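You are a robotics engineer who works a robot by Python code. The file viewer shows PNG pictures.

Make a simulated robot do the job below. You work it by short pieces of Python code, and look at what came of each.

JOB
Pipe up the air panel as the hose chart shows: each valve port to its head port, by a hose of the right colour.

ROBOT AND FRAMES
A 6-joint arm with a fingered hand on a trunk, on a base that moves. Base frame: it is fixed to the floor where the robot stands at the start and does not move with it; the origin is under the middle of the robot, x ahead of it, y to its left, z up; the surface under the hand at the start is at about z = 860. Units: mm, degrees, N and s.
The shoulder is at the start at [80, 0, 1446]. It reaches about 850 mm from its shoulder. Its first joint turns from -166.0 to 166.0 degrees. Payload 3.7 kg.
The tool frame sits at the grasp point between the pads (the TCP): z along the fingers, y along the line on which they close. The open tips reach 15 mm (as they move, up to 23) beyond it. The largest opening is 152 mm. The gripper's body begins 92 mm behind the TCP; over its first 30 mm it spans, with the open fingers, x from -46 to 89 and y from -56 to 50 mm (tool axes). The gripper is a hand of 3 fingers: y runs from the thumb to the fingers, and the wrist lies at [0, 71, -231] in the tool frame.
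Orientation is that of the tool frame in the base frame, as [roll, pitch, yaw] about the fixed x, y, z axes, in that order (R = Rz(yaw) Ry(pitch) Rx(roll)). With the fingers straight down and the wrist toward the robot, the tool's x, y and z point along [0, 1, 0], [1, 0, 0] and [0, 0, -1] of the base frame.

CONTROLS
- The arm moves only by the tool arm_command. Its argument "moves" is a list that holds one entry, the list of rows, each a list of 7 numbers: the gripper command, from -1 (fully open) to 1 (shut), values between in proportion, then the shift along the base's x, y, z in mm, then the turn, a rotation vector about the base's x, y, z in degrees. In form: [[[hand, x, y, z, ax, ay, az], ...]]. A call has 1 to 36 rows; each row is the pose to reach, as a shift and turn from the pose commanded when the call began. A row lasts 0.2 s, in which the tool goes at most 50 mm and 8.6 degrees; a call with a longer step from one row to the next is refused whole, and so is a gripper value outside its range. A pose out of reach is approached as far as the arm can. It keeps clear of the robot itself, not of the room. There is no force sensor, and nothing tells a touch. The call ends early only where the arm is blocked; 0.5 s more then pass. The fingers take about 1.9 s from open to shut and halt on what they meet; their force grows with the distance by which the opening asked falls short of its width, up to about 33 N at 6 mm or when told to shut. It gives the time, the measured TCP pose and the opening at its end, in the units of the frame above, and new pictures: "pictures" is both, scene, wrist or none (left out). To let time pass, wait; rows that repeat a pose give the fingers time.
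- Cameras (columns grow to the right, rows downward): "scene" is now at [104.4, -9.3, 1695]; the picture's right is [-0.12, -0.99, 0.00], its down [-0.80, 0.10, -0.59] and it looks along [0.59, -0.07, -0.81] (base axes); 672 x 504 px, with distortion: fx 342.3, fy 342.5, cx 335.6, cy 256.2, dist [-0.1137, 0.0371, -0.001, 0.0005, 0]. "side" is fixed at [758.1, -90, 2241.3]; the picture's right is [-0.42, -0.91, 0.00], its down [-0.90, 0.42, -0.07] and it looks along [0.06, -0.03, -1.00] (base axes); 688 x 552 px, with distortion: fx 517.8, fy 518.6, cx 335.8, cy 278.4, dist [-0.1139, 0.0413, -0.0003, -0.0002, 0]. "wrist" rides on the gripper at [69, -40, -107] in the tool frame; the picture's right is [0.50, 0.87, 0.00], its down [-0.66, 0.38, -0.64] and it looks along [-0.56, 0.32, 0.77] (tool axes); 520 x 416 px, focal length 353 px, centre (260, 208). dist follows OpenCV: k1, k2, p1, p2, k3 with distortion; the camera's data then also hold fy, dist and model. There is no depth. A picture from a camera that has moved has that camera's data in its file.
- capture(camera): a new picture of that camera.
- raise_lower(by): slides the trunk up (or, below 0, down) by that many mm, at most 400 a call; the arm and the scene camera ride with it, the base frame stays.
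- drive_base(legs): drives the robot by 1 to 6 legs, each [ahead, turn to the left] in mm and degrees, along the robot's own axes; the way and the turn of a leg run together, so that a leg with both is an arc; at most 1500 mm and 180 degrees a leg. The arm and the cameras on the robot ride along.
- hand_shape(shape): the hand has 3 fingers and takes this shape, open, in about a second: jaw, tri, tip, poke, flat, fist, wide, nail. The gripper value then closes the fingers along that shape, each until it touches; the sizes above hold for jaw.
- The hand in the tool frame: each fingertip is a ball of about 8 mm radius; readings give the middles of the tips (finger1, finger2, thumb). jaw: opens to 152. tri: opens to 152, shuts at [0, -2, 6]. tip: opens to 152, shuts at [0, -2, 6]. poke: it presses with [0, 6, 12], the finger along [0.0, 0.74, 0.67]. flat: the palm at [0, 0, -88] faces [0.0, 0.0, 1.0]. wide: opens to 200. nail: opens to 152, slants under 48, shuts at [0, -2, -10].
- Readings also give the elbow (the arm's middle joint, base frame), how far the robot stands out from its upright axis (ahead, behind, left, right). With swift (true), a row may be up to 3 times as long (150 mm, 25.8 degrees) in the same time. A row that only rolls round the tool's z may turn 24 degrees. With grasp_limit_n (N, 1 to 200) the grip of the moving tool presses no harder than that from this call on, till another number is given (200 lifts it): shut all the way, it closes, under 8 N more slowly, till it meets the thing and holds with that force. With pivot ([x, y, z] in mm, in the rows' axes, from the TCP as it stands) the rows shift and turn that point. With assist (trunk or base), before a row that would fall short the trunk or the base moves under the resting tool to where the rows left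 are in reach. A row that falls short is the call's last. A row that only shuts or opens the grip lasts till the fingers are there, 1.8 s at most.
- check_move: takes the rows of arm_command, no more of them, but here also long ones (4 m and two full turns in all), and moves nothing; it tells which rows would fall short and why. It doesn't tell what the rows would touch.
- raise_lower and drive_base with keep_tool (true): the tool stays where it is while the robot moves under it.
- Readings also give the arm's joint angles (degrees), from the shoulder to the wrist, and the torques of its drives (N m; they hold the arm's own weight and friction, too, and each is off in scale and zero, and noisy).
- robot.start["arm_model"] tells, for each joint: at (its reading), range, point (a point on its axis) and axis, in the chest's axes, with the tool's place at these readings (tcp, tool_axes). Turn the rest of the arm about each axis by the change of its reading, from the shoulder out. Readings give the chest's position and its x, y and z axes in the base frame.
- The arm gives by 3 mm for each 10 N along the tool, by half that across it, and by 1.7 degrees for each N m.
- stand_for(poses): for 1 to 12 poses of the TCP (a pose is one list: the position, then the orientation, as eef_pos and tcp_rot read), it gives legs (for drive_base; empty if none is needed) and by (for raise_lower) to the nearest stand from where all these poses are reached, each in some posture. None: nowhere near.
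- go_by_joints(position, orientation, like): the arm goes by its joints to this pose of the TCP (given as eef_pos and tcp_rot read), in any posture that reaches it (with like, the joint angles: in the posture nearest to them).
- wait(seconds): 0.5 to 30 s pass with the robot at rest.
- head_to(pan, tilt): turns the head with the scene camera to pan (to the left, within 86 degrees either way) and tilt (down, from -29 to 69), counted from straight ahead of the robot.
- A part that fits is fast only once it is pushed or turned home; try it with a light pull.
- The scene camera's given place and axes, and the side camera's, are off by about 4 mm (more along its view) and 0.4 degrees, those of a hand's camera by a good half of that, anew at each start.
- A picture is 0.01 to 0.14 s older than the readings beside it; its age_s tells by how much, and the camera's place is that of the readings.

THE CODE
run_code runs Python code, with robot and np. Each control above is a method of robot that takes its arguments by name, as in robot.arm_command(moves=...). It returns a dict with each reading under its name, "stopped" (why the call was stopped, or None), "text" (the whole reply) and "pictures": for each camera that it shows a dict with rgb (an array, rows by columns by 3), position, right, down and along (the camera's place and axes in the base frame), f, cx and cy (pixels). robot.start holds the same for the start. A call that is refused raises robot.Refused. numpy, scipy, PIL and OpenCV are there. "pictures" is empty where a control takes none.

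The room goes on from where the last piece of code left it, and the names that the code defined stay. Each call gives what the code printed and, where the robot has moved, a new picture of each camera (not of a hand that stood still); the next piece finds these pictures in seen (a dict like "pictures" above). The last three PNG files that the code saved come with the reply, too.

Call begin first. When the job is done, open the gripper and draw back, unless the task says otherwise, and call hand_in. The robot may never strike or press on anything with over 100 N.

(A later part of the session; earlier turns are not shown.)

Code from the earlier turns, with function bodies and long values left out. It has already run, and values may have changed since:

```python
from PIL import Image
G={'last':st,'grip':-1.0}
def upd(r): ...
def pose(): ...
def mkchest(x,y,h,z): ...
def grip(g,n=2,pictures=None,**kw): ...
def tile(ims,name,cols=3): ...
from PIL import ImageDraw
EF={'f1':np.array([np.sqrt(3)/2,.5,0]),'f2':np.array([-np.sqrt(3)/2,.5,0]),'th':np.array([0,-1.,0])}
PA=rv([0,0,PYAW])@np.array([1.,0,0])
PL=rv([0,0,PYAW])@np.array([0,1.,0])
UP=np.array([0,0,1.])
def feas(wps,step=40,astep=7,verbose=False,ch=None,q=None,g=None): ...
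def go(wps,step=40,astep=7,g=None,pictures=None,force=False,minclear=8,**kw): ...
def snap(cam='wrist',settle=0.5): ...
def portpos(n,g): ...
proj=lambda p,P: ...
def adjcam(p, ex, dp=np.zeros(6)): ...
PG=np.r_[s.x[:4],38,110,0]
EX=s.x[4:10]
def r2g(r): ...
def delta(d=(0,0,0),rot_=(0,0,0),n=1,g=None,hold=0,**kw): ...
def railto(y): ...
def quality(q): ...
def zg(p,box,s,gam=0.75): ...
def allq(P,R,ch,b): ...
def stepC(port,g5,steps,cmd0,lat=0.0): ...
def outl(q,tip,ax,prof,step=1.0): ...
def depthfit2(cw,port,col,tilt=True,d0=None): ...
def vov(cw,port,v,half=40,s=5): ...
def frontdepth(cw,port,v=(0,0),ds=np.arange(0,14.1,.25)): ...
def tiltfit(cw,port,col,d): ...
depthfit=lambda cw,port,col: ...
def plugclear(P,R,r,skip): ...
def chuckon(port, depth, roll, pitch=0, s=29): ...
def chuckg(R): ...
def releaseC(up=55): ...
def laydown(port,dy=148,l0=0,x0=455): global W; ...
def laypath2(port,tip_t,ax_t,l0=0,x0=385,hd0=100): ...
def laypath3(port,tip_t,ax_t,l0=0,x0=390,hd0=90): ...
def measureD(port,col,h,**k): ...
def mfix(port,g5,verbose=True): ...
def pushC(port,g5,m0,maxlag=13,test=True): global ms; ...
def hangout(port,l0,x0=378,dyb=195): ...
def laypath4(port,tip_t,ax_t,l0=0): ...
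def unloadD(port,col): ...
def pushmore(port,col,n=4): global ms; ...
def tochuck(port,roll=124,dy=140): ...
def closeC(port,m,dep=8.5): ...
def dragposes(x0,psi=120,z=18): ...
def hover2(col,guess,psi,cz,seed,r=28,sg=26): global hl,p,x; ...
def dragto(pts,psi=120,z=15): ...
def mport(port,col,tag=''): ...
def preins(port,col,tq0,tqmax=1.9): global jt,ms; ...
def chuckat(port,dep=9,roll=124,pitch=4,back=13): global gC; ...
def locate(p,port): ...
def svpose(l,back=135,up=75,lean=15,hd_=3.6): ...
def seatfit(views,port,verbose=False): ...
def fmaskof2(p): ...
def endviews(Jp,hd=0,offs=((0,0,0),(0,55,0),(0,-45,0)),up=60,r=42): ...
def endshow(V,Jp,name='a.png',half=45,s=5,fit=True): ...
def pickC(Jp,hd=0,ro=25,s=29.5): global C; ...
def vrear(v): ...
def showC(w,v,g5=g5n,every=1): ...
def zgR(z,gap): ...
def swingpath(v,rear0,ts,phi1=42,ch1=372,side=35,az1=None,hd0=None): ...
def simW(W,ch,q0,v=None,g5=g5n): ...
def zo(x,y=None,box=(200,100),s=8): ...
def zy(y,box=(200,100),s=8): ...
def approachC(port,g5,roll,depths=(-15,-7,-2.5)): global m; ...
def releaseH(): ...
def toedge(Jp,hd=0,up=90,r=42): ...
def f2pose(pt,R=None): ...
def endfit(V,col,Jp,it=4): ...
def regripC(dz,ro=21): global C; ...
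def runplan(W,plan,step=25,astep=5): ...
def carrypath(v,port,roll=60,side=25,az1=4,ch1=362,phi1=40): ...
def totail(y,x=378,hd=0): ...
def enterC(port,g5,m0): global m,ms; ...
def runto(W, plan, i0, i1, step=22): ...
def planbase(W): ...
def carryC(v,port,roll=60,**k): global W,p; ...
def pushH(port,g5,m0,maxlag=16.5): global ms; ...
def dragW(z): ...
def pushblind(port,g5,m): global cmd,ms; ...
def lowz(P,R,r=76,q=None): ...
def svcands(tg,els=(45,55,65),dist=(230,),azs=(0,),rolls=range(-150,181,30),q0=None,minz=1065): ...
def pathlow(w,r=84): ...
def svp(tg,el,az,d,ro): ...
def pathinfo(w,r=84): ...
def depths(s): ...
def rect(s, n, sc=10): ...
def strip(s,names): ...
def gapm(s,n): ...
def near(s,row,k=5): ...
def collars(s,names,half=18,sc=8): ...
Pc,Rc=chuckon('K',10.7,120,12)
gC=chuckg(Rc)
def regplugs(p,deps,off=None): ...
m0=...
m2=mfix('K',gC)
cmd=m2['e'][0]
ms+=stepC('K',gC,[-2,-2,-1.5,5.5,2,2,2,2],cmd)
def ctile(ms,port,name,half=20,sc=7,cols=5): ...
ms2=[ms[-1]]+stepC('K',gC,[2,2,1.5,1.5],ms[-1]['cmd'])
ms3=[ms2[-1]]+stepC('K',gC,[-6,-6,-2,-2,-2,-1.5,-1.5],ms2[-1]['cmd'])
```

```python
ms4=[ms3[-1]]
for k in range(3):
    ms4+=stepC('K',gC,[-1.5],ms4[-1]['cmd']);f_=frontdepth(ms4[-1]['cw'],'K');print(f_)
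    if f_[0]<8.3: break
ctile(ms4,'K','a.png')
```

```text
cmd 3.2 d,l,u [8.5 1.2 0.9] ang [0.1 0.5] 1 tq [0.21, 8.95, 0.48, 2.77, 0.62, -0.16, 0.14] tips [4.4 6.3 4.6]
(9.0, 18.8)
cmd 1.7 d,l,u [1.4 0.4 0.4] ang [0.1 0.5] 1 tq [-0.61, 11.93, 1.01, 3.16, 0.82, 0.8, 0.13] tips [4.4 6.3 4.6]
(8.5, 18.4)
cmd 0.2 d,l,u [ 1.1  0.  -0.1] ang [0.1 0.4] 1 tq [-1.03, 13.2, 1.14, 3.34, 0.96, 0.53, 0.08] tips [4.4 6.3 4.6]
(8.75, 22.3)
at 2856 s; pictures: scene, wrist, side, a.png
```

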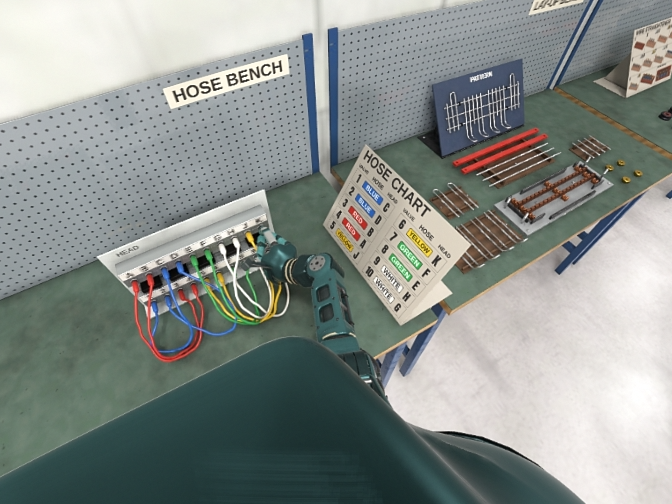

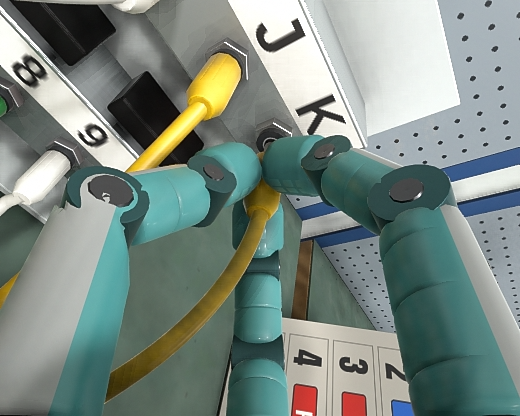

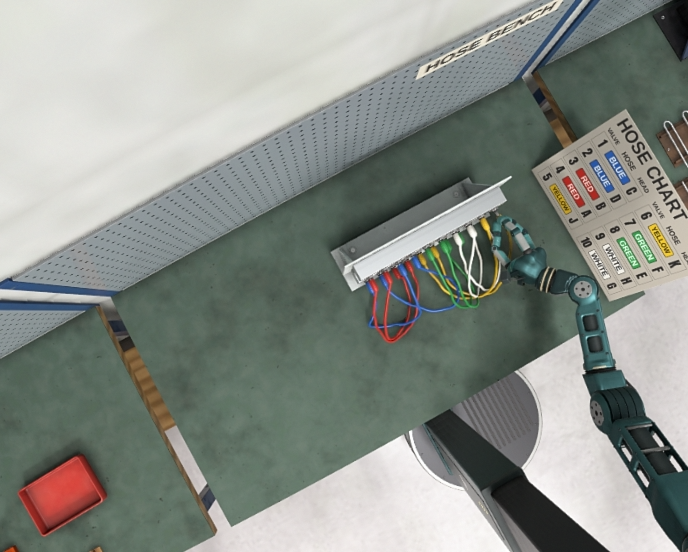

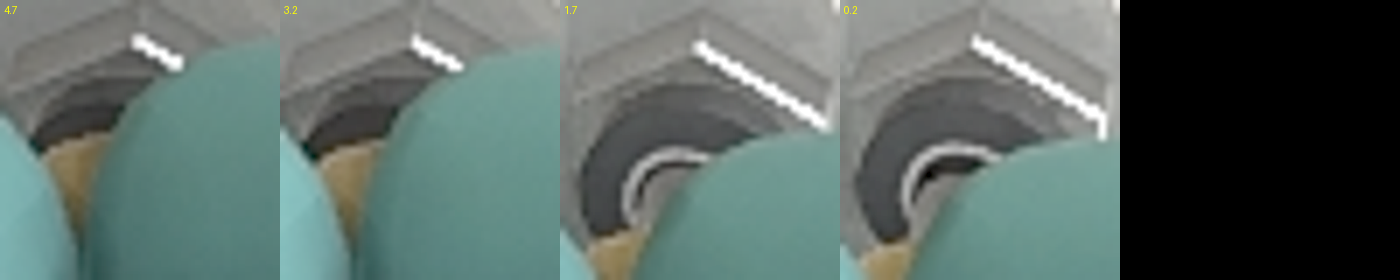

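```python
ms5=[ms4[-1]]
for st in (2,2.5,2.5,2.5,2.5,2.5,2.5,2,2,2,1.5):
    ms5+=stepC('K',gC,[st],ms5[-1]['cmd']);mm=ms5[-1]
    if np.abs(mm['e'][1:]).max()>3 or (mm['cmd']<12 and mm['cmd']-mm['e'][0]>4): print('odd');break
print([frontdepth(k['cw'],'K') for k in ms5]);ctile(ms5,'K','a.png',cols=6,sc=6)
```

```text
cmd 2.2 d,l,u [ 2.8  0.4 -0. ] ang [0.1 0.4] 1 tq [-0.48, 11.63, 1.12, 3.22, 0.78, 0.52, 0.15] tips [4.4 6.3 4.6]
cmd 4.7 d,l,u [3.6 0.8 0.2] ang [0.1 0.4] 1 tq [-0.86, 13.03, 0.69, 3.42, 1.0, 0.77, 0.09] tips [4.4 6.3 4.6]
cmd 7.2 d,l,u [4.8 0.5 0.2] ang [0.2 0.4] 1 tq [-1.04, 14.43, 1.11, 3.88, 0.93, 1.0, 0.01] tips [4.4 6.3 4.6]
cmd 9.7 d,l,u [7.3 0.6 0. ] ang [0.1 0.5] 1 tq [-0.87, 13.65, 1.3, 4.44, 0.83, 0.9, 0.16] tips [4.4 6.3 4.6]
cmd 12.2 d,l,u [7.2 0.9 0.1] ang [0.2 0.4] 1 tq [-1.48, 14.88, 1.08, 3.99, 0.87, 1.17, 0.08] tips [4.4 6.3 4.6]
cmd 14.7 d,l,u [8.4 0.9 0.1] ang [0.1 0.5] 1 tq [-1.2, 15.59, 0.9, 4.17, 1.0, 1.44, 0.14] tips [4.4 6.3 4.6]
cmd 17.2 d,l,u [11.9  1.2 -0. ] ang [0.1 0.5] 1 tq [-1.38, 16.04, 1.34, 4.18, 1.08, 1.31, 0.0] tips [4.4 6.3 4.6]
cmd 19.2 d,l,u [13.4  1.  -0.2] ang [0.1 0.4] 1 tq [-1.44, 16.05, 1.63, 4.17, 1.05, 1.26, 0.04] tips [4.4 6.3 4.6]
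cmd 21.2 d,l,u [13.8  1.2 -0.2] ang [0.  0.4] 1 tq [-2.14, 17.46, 1.33, 4.56, 1.06, 1.47, 0.12] tips [4.4 6.3 4.6]
cmd 23.2 d,l,u [13.   1.6  0.1] ang [0.1 0.5] 1 tq [-1.5, 17.54, 1.09, 4.33, 1.04, 1.75, 0.09] tips [4.4 6.3 4.6]
cmd 24.7 d,l,u [13.3  1.7  0.1] ang [0.1 0.5] 1 tq [-1.91, 19.36, 1.31, 4.73, 1.17, 2.13, 0.1] tips [4.4 6.3 4.6]
[(8.75, 22.3), (8.75, 15.7), (8.5, 13.6), (8.75, 12.2), (5.5, 12.4), (5.75, 12.2), (6.75, 10.6), (10.25, 14.3), (11.5, 15.3), (12.25, 14.7), (11.75, 14.1), (12.0, 13.5)]
at 2867 s; pictures: scene, wrist, side, a.png
```

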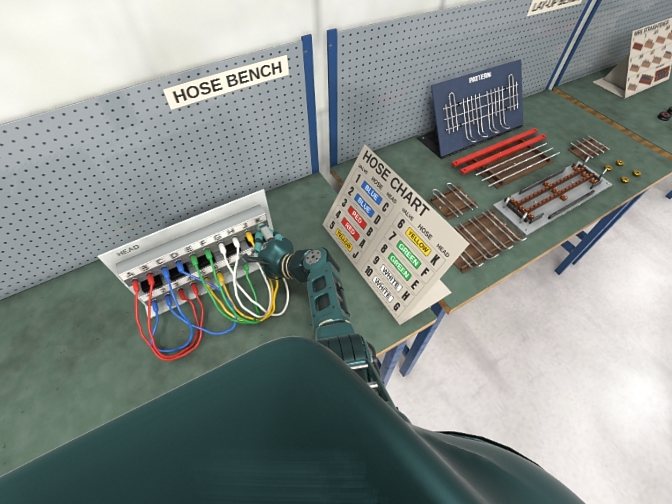

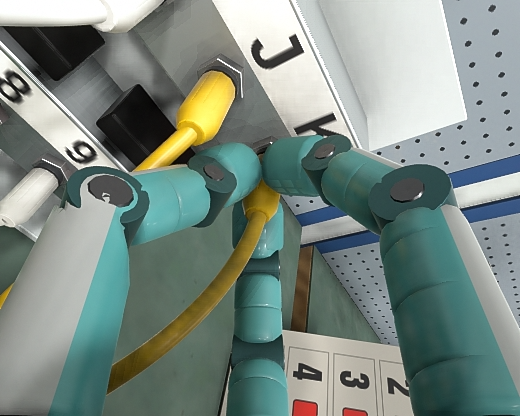

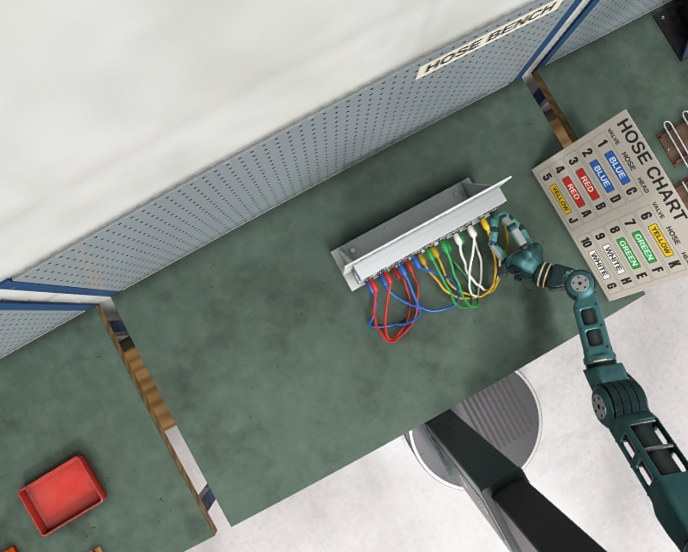

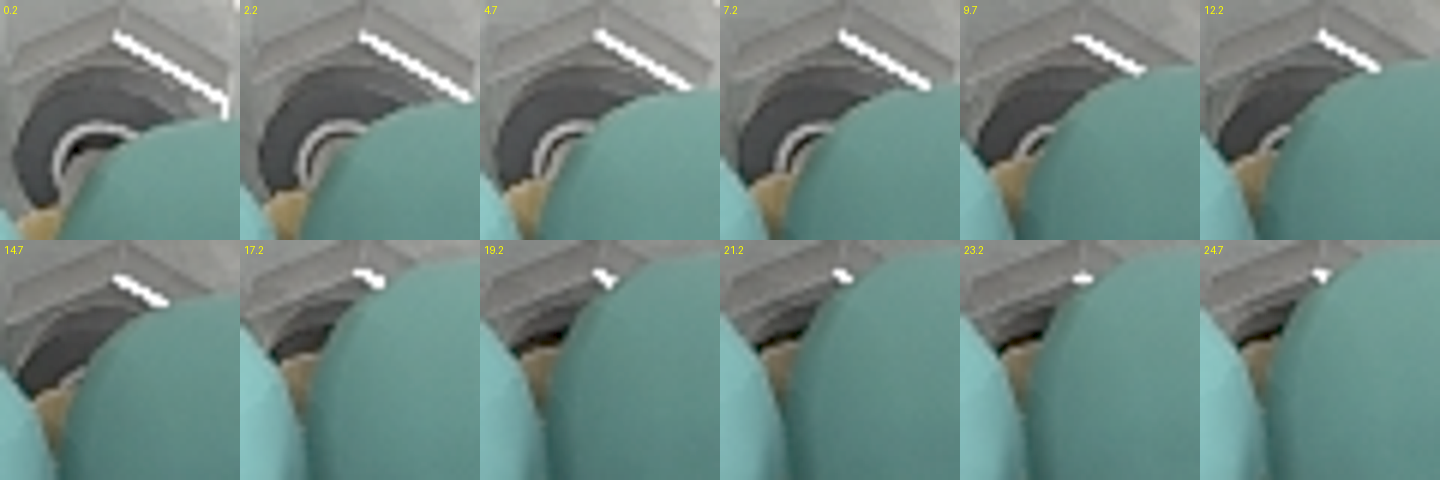

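```python
ms6=[ms5[-1]]
for st in (2,2,2,1.5):
    ms6+=stepC('K',gC,[st],ms6[-1]['cmd']);mm=ms6[-1]
    if np.abs(mm['e'][1:]).max()>3.2 or G['last']['joint torques'][1]>25.5: print('enough');break
print([frontdepth(k['cw'],'K') for k in ms6]);ctile(ms6,'K','a.png',cols=6,sc=6)
```

```text
cmd 26.7 d,l,u [13.4  1.7  0.1] ang [0.2 0.5] 1 tq [-2.07, 20.22, 0.79, 5.14, 1.15, 2.3, 0.14] tips [4.4 6.3 4.6]
cmd 28.7 d,l,u [13.7  1.7  0.1] ang [0.2 0.6] 1 tq [-1.94, 21.56, 1.3, 5.65, 1.19, 2.75, 0.16] tips [4.4 6.3 4.6]
cmd 30.7 d,l,u [13.4  1.9  0.1] ang [0.1 0.5] 1 tq [-2.76, 21.11, 0.31, 5.41, 1.23, 2.82, 0.09] tips [4.4 6.3 4.6]
cmd 32.2 d,l,u [13.8  1.9  0.1] ang [0.1 0.6] 1 tq [-2.84, 22.91, 1.06, 5.69, 1.33, 3.11, 0.16] tips [3.9 6.3 4.6]
[(12.0, 13.5), (12.0, 13.0), (12.0, 12.3), (11.75, 12.9), (11.75, 11.5)]
at 2870 s; pictures: scene, wrist, side, a.png
```

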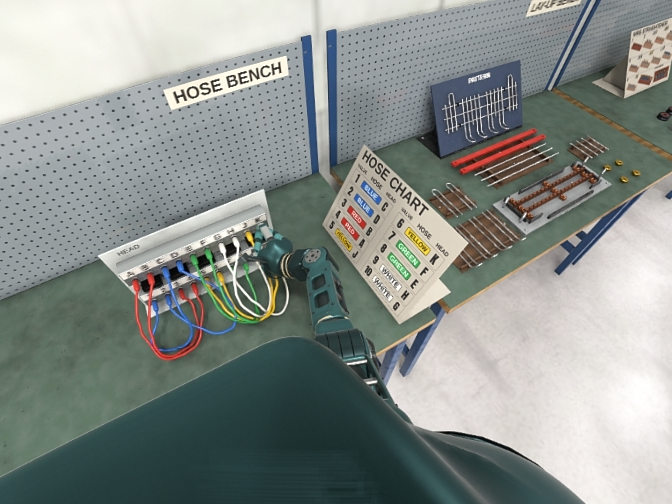

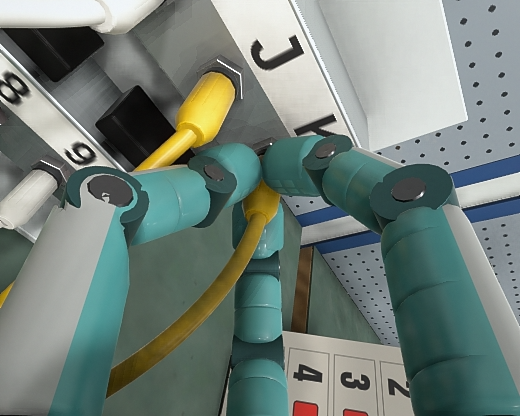

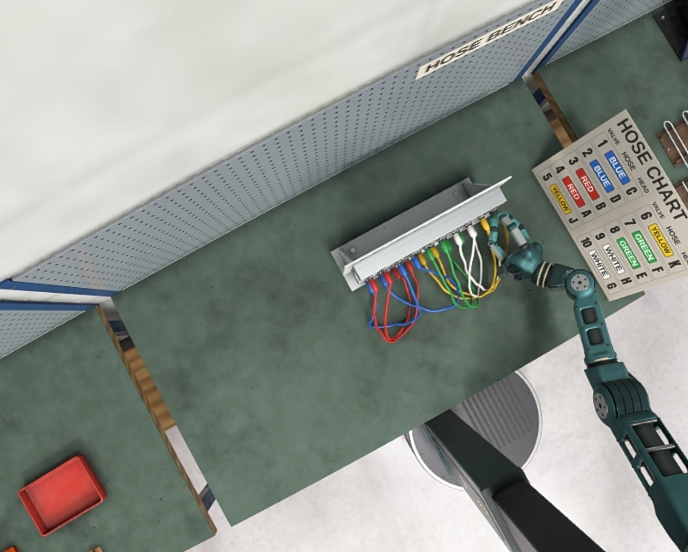

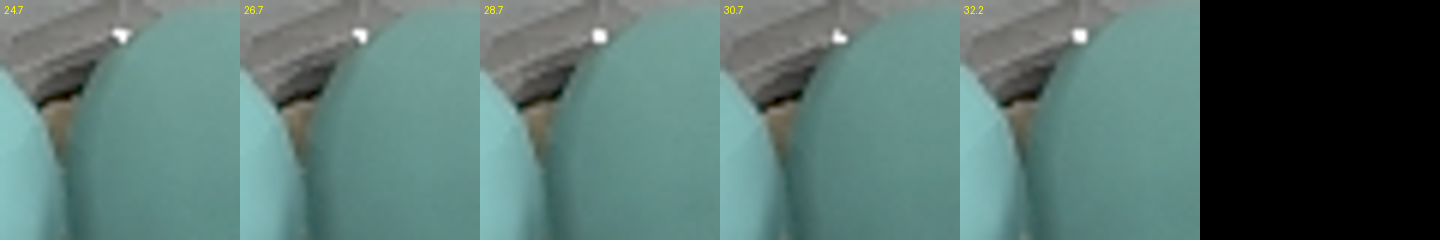

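```python
ms7=stepC('K',gC,[-8,-6,-3.5],ms6[-1]['cmd'])
grip(1,2,grasp_limit_n=5);grip(r2g(21),3,grasp_limit_n=200);m=mfix('K',gC);print(frontdepth(m['cw'],'K'),frontdepth(m['cw'],'J'))
tile([zg(k['p'],(180,40,320,225),5) for k in (m0,m)],'a.png',2)
```

```text
cmd 24.2 d,l,u [13.3  2.   0.1] ang [0.1 0.5] 1 tq [-1.15, 18.36, 1.21, 5.31, 1.02, 2.11, 0.02] tips [4.7 6.3 4.6]
cmd 18.2 d,l,u [13.8  1.5 -0. ] ang [0.1 0.3] 1 tq [-0.17, 15.37, 1.23, 5.4, 1.08, 1.49, -0.02] tips [4.7 6.3 4.6]
cmd 14.7 d,l,u [12.9  1.7  0.2] ang [0.1 0.4] 1 tq [-0.43, 13.33, 0.93, 4.03, 0.83, 0.79, 0.01] tips [4.7 6.3 4.6]
d,l,u [14.1  1.  -0.3] ang [0.1 0.4] ['lab0.96'] off [-0.5 -1.2 -0.6  0.   0.   0. ] tq [-1.17, 12.6, 1.17, 3.75]
(12.0, 57.8) (11.5, 60.0)
at 2877 s; pictures: scene, wrist, side, a.png
```

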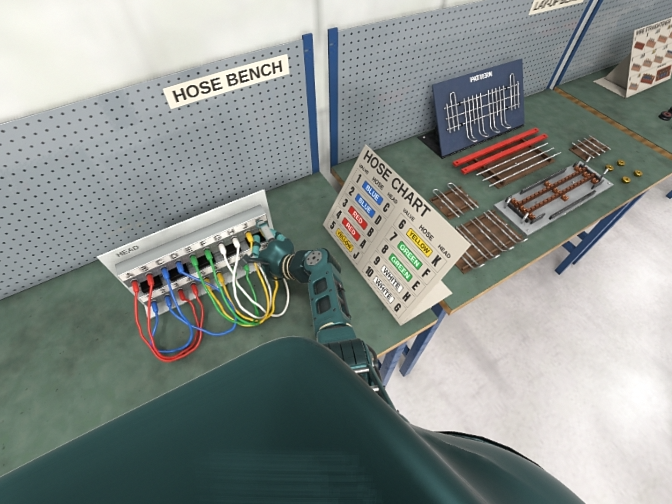

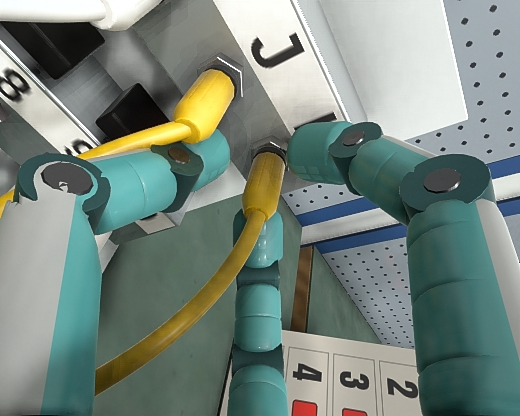

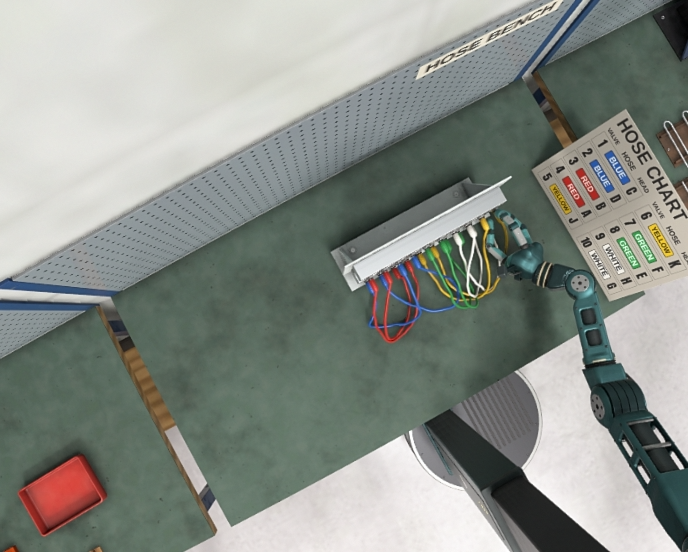

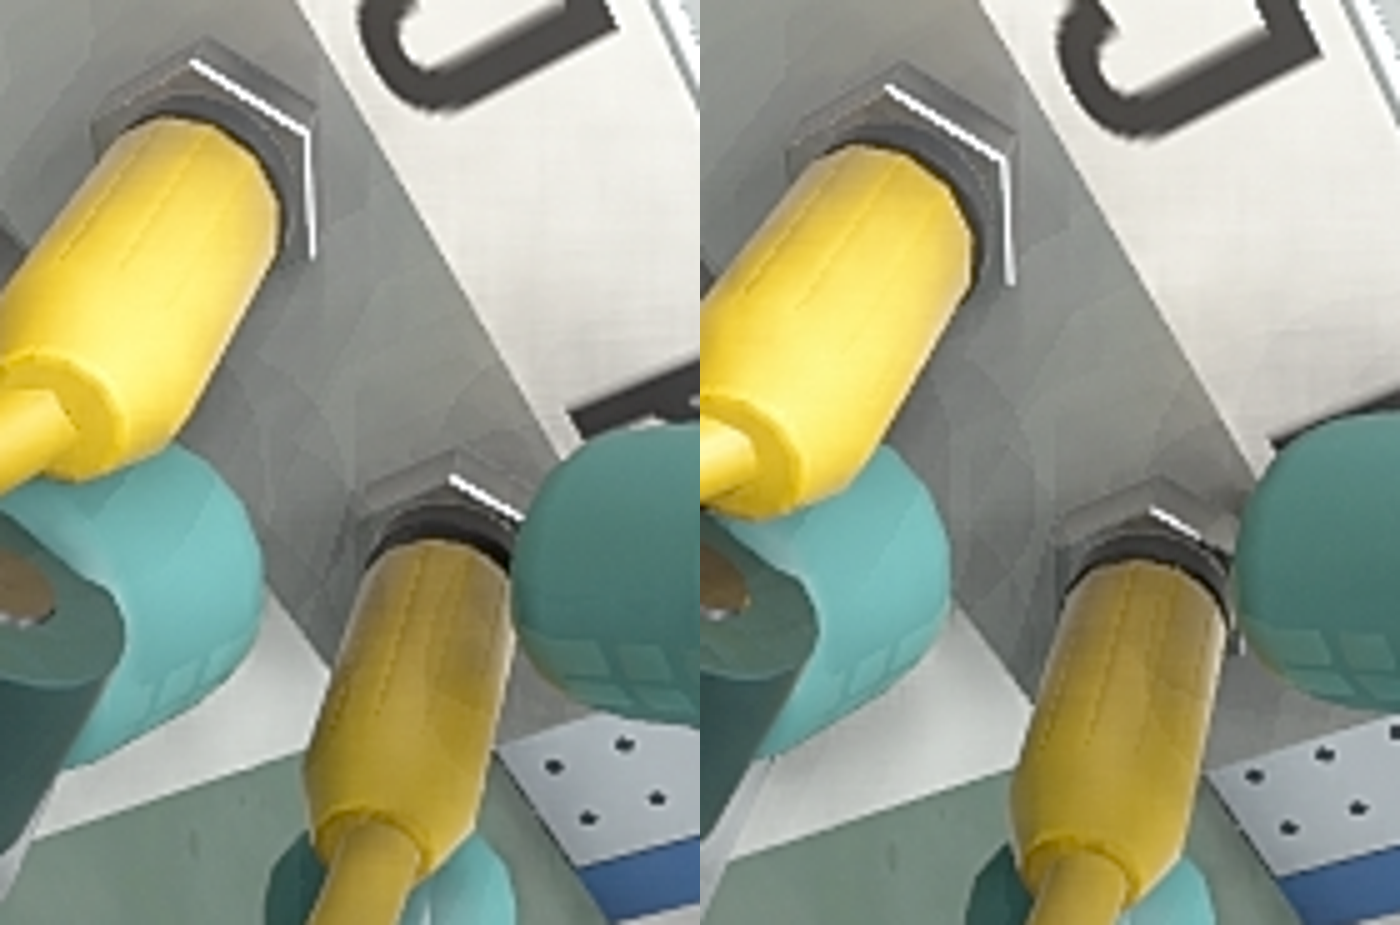

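```python
delta(-PA*24-PL*4+UP*2,n=4);a1=snap(settle=0);delta(-PA*8-PL*3+UP*16,n=3);a2=snap(settle=0)
tile([zg(a1,(0,0,520,416),1),zg(a2,(0,0,520,416),1)],'a.png',2)
```

```text
at 2879 s; pictures: scene, wrist, side, a.png
```

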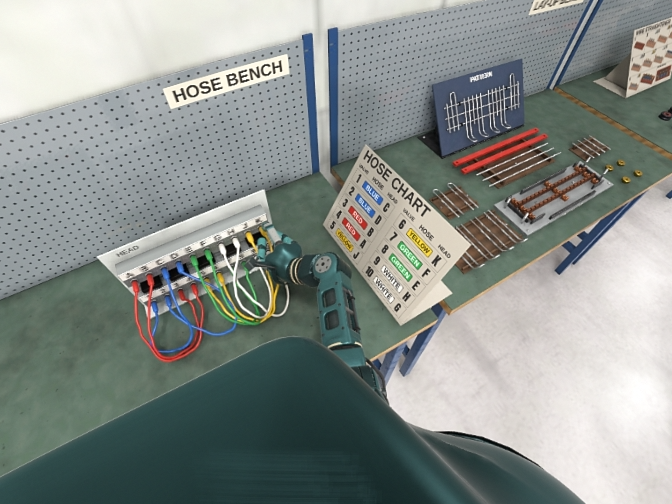

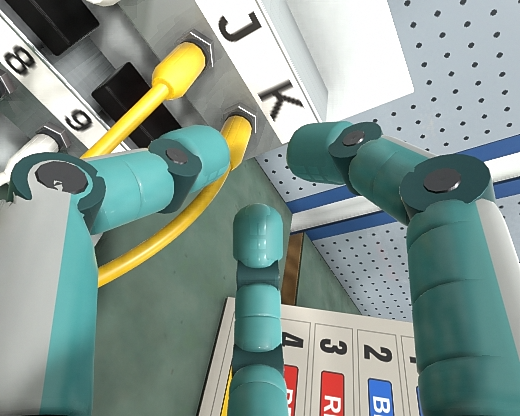

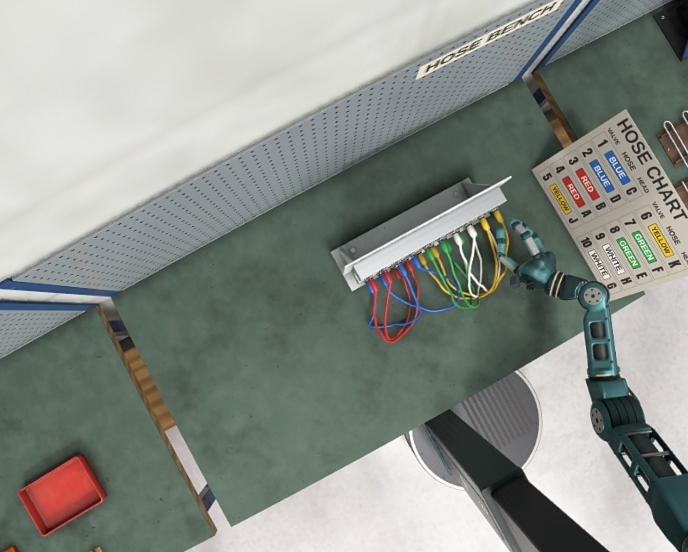

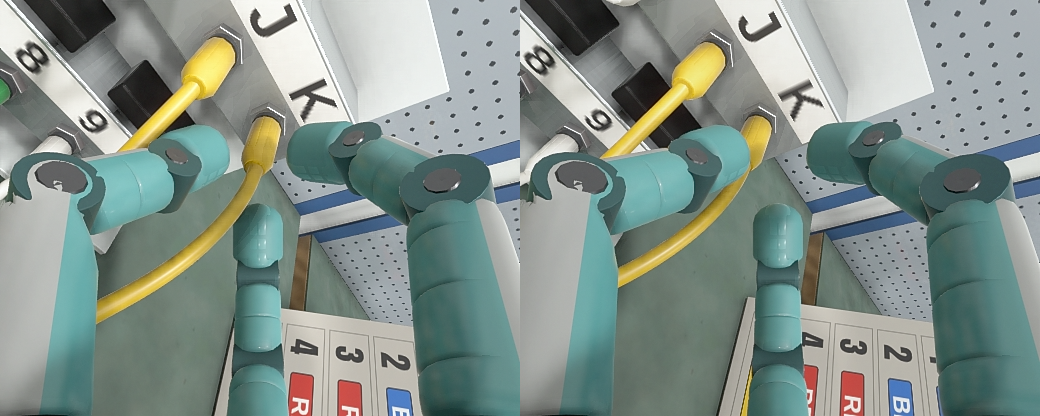

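```python
delta(-PA*25+UP*85,n=4);print(pose()[0],lowz(*pose(),21,np.array(G['last']['joint angles'])))
railto(portpos('D',PG)[1]+135);print(G['last']['robot x, y, heading'],G['last']['chest position'])
grip(r2g(22),2)
def abovep(port,roll=120,pitch=12,dep=11,regs=None):
    global Pc,Rc,gC
    Pc,Rc=chuckon(port,dep,roll,pitch);gC=chuckg(Rc);G['ref']=None
    go([(Pc-PA*45+UP*85-G['off'],Rc)],step=30);go([(Pc-PA*25+UP*55-G['off'],Rc)],step=20)
    p=snap();d,s_=regplugs(p,regs);print(d,s_);G['off']=d.copy();G['ref']=adjcam(p,EX,np.r_[d,0,0,0]);G['fmask']=None
    return p
p=abovep('D',regs={'B':12,'C':10.5});Image.fromarray(zg(p,(0,0,520,416),2)).save('a.png')
```

```text
[ 737.3 -548.7 1136.6] 1110.2
[135.6, -175.0, -90.5] [138.7, -174.2, 1471.0]
[ 1.14 -0.45 -1.96] 31.6
at 2886 s; pictures: scene, wrist, side, a.png
```

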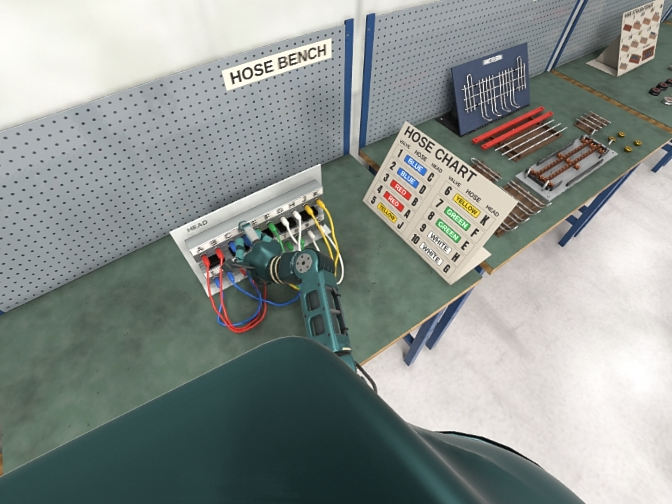

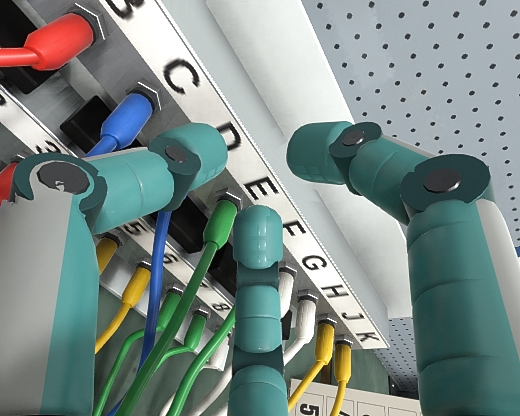

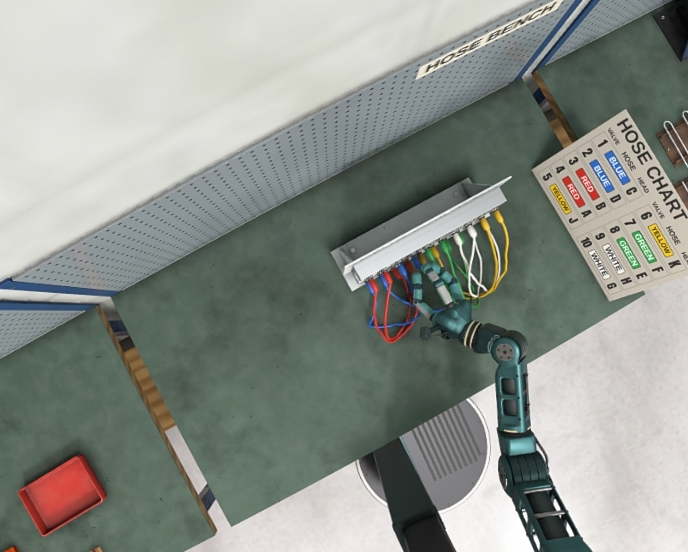

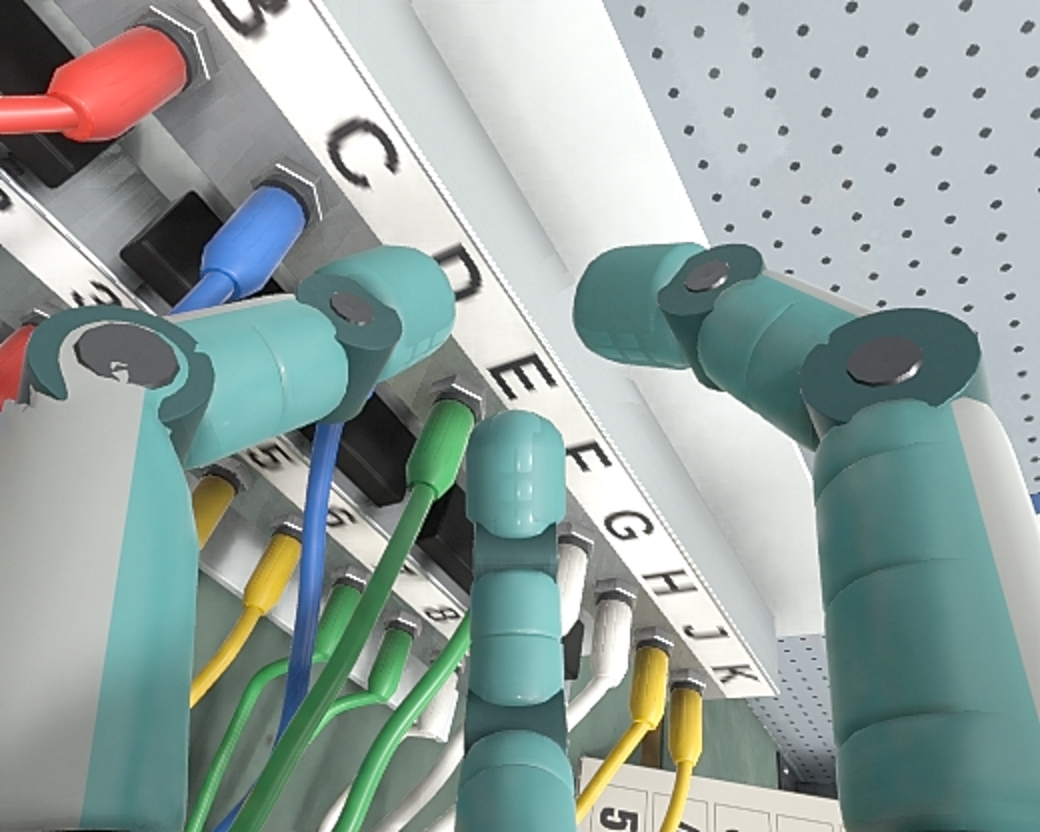

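```python
def downp(port,regs):
    global m
    go([(Pc-PA*13+UP*22-G['off'],Rc)],step=12);p=snap();d,s_=regplugs(p,regs);print(d,s_);G['off']=d.copy();G['ref']=adjcam(p,EX,np.r_[d,0,0,0]);G['fmask']=None
    m=mfix(port,gC);a1=m
    delta(PA*(3-m['e'][0])-PL*m['e'][1]-UP*m['e'][2],n=4);p=snap();d,s_=regplugs(p,regs);print(d,s_);G['off']=d.copy();G['ref']=adjcam(p,EX,np.r_[d,0,0,0]);G['fmask']=None
    m=mfix(port,gC);print([(n,frontdepth(m['cw'],n)) for n in regs])
    tile([zg(k['p'],(100,20,380,330),3) for k in (a1,m)],'a.png',2)
downp('D',{'C':10.5,'D':10.7,'E':12})
```

```text
[-0.96 -1.4  -0.91] 18.5
d,l,u [-4.5  0.1 22.4] ang [ 0.  -0.2] ['lab0.99'] off [-1.  -1.4 -0.9  0.   0.   0. ] tq [-0.72, 11.74, 1.54, 4.06]
[ 0.02 -0.49 -0.  ] 13.7
d,l,u [ 2.3 -0.6  5.3] ang [-0.  -0.1] ['lab0.99'] off [ 0.  -0.5  0.   0.   0.   0. ] tq [-1.41, 8.69, 0.92, 1.12]
[('C', (9.25, 60.0)), ('D', (11.5, 49.9)), ('E', (11.5, 29.4))]
at 2890 s; pictures: scene, wrist, side, a.png
```

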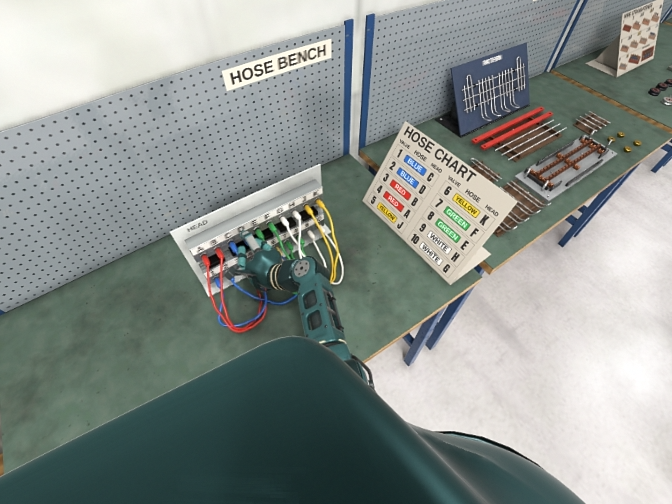

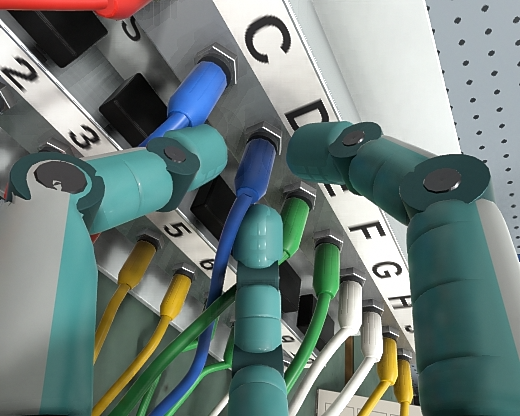

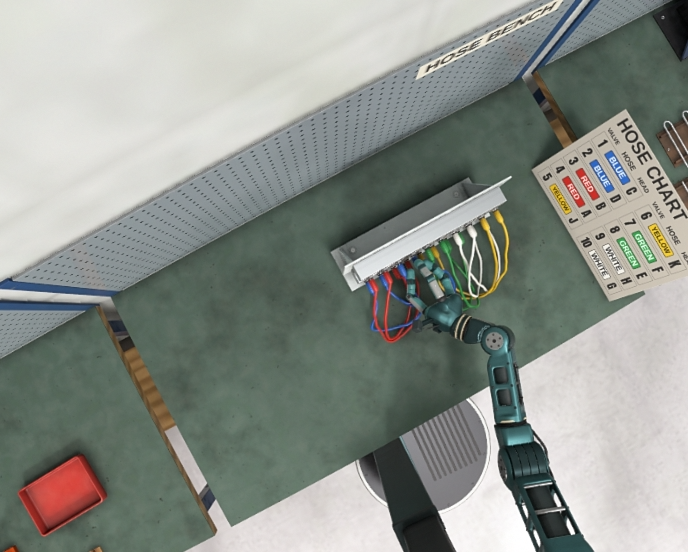

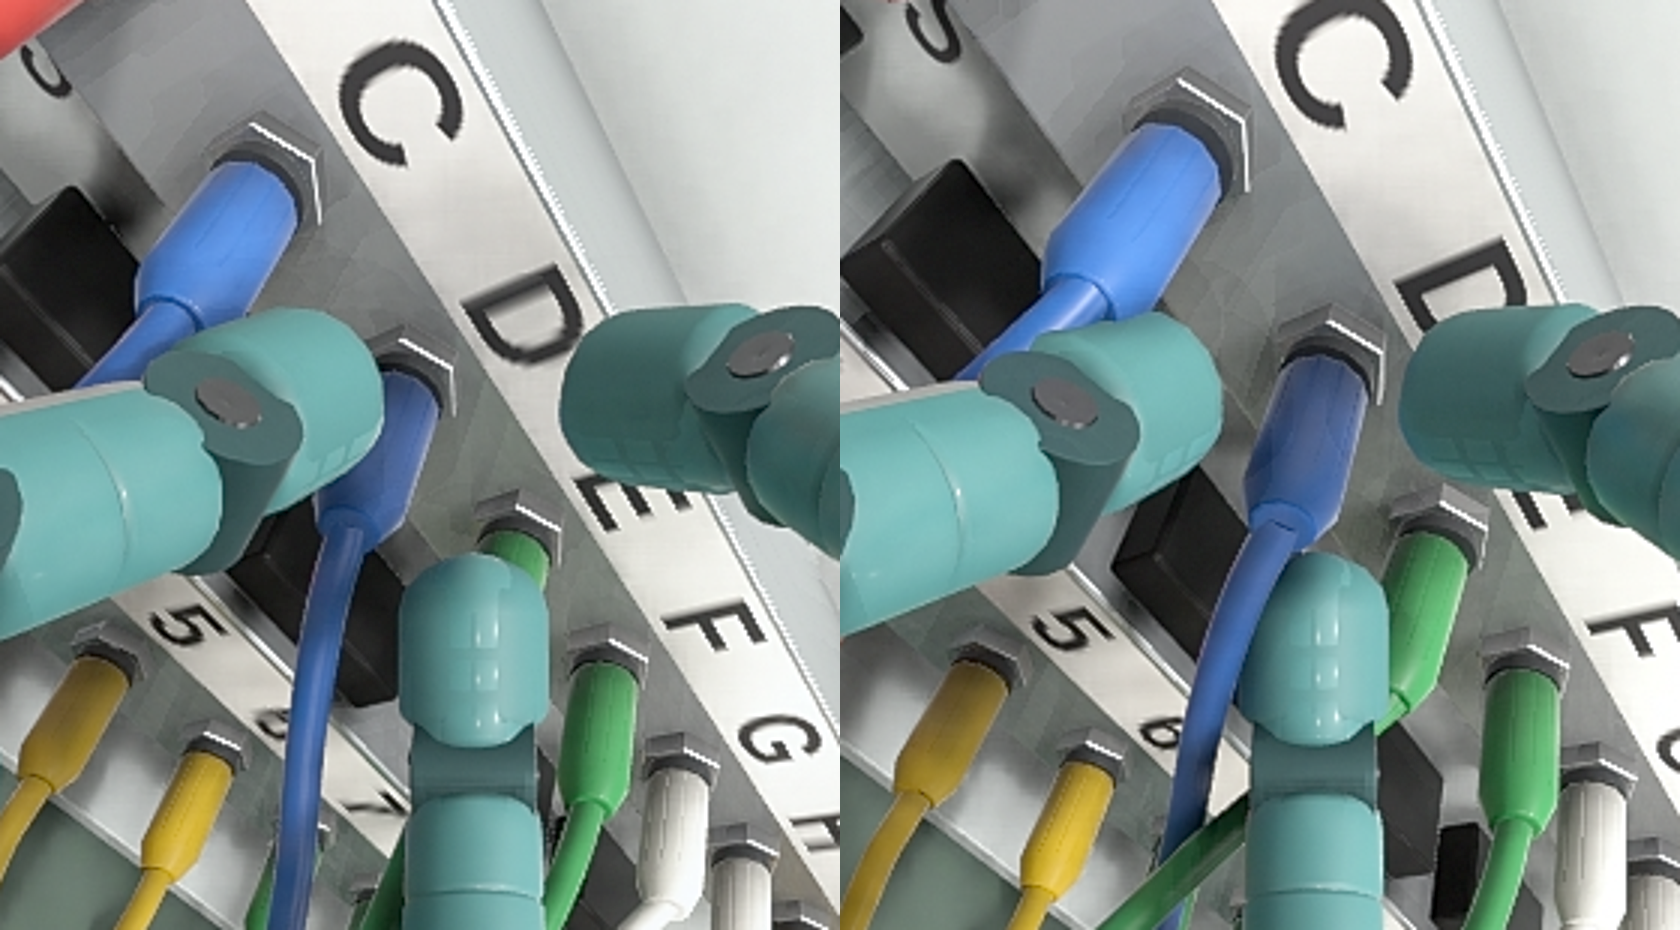

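```python
delta(-PA*6+UP*24,n=3);delta(-PA*20+UP*50,n=3);p=snap()
b=G['last']['robot x, y, heading']
for roll in (184,175,165,60,50):
  for pitch in (12,):
    Pc_,Rc_=chuckon('D',11,roll,pitch)
    dirs={k:np.round([(Rc_@e)@PL,(Rc_@e)[2]],1).tolist() for k,e in EF.items()}
    for dy in (140,60,-40):
        by=portpos('D',PG)[1]+dy;bb=(135,by,-86.3);ch=mkchest(*bb,1470)
        print(roll,dy,dirs,plugclear(Pc_,Rc_,20,'D'),[(q.round().tolist(),round(quality(q))) for q in allq(Pc_,Rc_,ch,bb)[:2]])
Image.fromarray(zg(p,(0,0,520,416),2)).save('a.png')
```

```text
184 140 {'f1': [-0.9, 0.4], 'f2': [0.1, -1.0], 'th': [0.8, 0.5]} (4.7, 'E', 'f1') [([-68.0, 34.0, 0.0, 25.0, 120.0, -67.0, -6.0], 15)]
184 60 {'f1': [-0.9, 0.4], 'f2': [0.1, -1.0], 'th': [0.8, 0.5]} (4.7, 'E', 'f1') [([-79.0, 26.0, 0.0, 40.0, 124.0, -56.0, -5.0], 24)]
184 -40 {'f1': [-0.9, 0.4], 'f2': [0.1, -1.0], 'th': [0.8, 0.5]} (4.7, 'E', 'f1') [([-93.0, 26.0, 0.0, 41.0, 136.0, -45.0, -15.0], 24)]
175 140 {'f1': [-0.8, 0.6], 'f2': [-0.1, -1.0], 'th': [0.9, 0.4]} (4.0, 'C', 'th') [([-67.0, 32.0, 0.0, 31.0, 111.0, -65.0, -6.0], 19)]
175 60 {'f1': [-0.8, 0.6], 'f2': [-0.1, -1.0], 'th': [0.9, 0.4]} (4.0, 'C', 'th') [([-78.0, 26.0, 0.0, 44.0, 115.0, -54.0, -4.0], 26)]
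175 -40 {'f1': [-0.8, 0.6], 'f2': [-0.1, -1.0], 'th': [0.9, 0.4]} (4.0, 'C', 'th') [([-92.0, 25.0, 0.0, 45.0, 125.0, -43.0, -12.0], 27)]
165 140 {'f1': [-0.7, 0.7], 'f2': [-0.3, -0.9], 'th': [1.0, 0.3]} (-1.0, 'C', 'th') [([-67.0, 31.0, 0.0, 36.0, 102.0, -64.0, -6.0], 22)]
165 60 {'f1': [-0.7, 0.7], 'f2': [-0.3, -0.9], 'th': [1.0, 0.3]} (-1.0, 'C', 'th') [([-77.0, 25.0, 0.0, 47.0, 104.0, -53.0, -3.0], 28)]
165 -40 {'f1': [-0.7, 0.7], 'f2': [-0.3, -0.9], 'th': [1.0, 0.3]} (-1.0, 'C', 'th') [([-91.0, 24.0, 0.0, 49.0, 111.0, -40.0, -8.0], 29)]
60 140 {'f1': [0.9, 0.5], 'f2': [-0.9, 0.5], 'th': [-0.0, -1.0]} (5.8, 'C', 'f1') [([-76.0, 23.0, 0.0, 70.0, 10.0, -56.0, -16.0], 42)]
60 60 {'f1': [0.9, 0.5], 'f2': [-0.9, 0.5], 'th': [-0.0, -1.0]} (5.8, 'C', 'f1') [([-87.0, 22.0, 0.0, 72.0, 2.0, -56.0, -4.0], 41)]
60 -40 {'f1': [0.9, 0.5], 'f2': [-0.9, 0.5], 'th': [-0.0, -1.0]} (5.8, 'C', 'f1') [([-100.0, 25.0, 0.0, 68.0, -8.0, -55.0, 13.0], 28)]
50 140 {'f1': [0.9, 0.3], 'f2': [-0.8, 0.6], 'th': [-0.2, -1.0]} (0.8, 'C', 'f1') [([-78.0, 23.0, 0.0, 70.0, 1.0, -54.0, -18.0], 42)]
50 60 {'f1': [0.9, 0.3], 'f2': [-0.8, 0.6], 'th': [-0.2, -1.0]} (0.8, 'C', 'f1') [([-89.0, 22.0, 0.0, 72.0, -7.0, -55.0, -5.0], 39)]
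50 -40 {'f1': [0.9, 0.3], 'f2': [-0.8, 0.6], 'th': [-0.2, -1.0]} (0.8, 'C', 'f1') [([-102.0, 25.0, 0.0, 67.0, -17.0, -56.0, 11.0], 26)]
at 2893 s; pictures: scene, wrist, side, a.png
```

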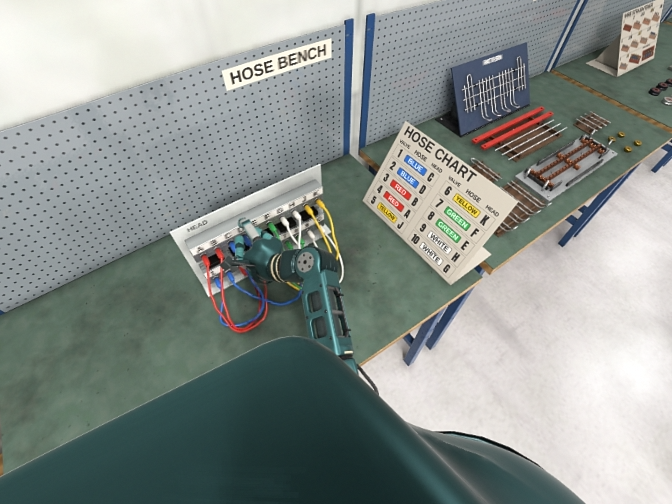

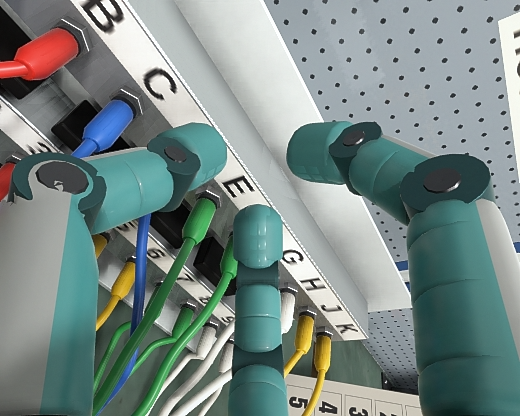

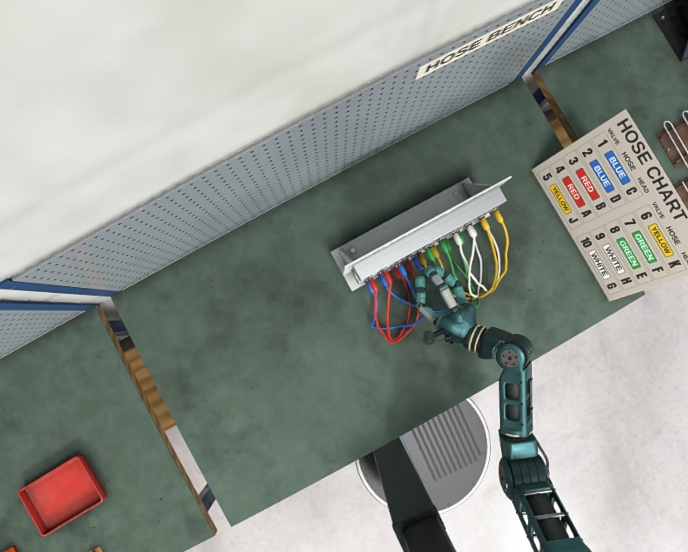

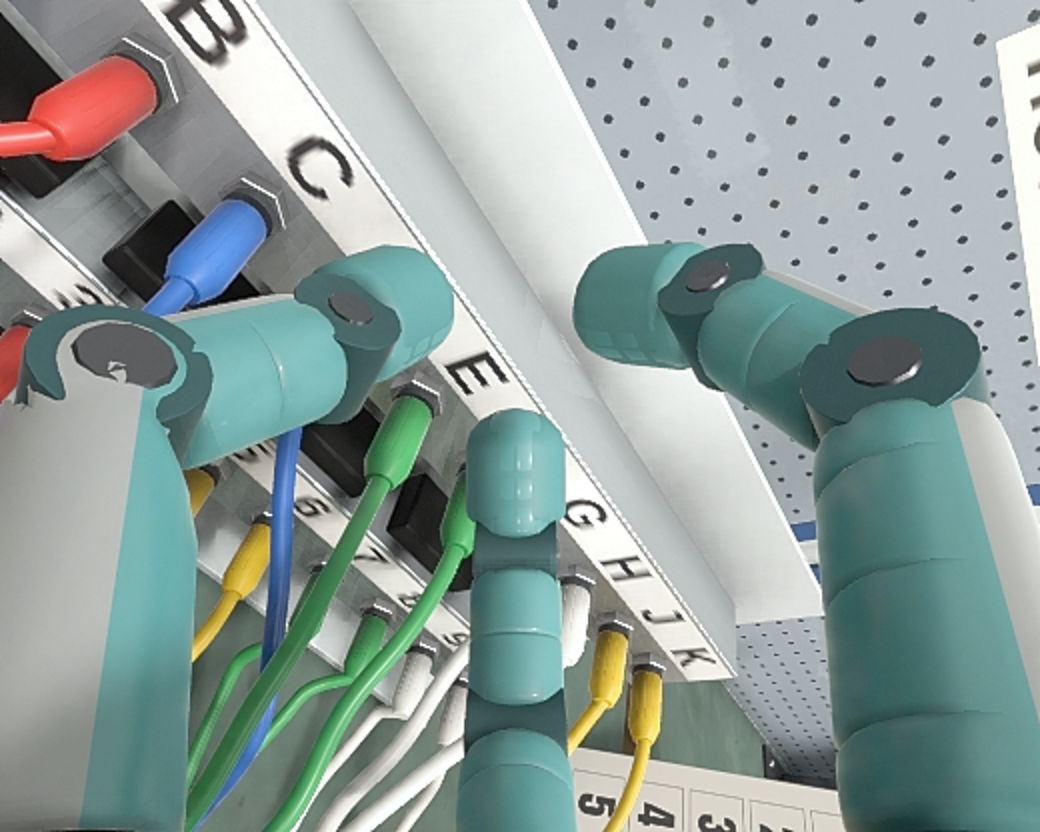

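```python
delta(-PA*10+UP*30,n=2)
r=upd(robot.drive_base(legs=[[50,0]]));print(G['last']['robot x, y, heading'])
Pc,Rc=chuckon('D',11.5,180,15);gC=chuckg(Rc);G['ref']=None
w=[(Pc-PA*40+UP*100,Rc)];f=feas(w,30,7);print(f,feas([(Pc-PA*40+UP*100,Rc),(Pc,Rc),(Pc+PA*15,Rc)],30,7))
go(w,step=30,astep=7,minclear=25);go([(Pc-PA*28+UP*70+PL*10-G['off'],Rc)],step=20)
p=snap();d,s_=regplugs(p,{'C':10.5,'E':12});print(d,s_);Image.fromarray(zg(p,(0,0,520,416),2)).save('a.png')
```

```text
[137.5, -221.0, -90.3]
{'margin': 39.5, 'err': 0.0, 'maxjump': 4.5, 'q': array([-77.89,  13.69,   0.  ,  86.41,  89.82, -49.83,  40.43]), 'clear': (79.9, 'headblk', 'f2tip')} {'margin': 32.9, 'err': 0.0, 'maxjump': 14.5, 'q': array([-79.89,  31.17,   0.  ,  34.95, 116.47, -55.93,  -1.99]), 'clear': (-6.1, 'headfit', 'f1tip')}
[-2.06  1.42 -0.51] 26.5
at 2899 s; pictures: scene, wrist, side, a.png
```

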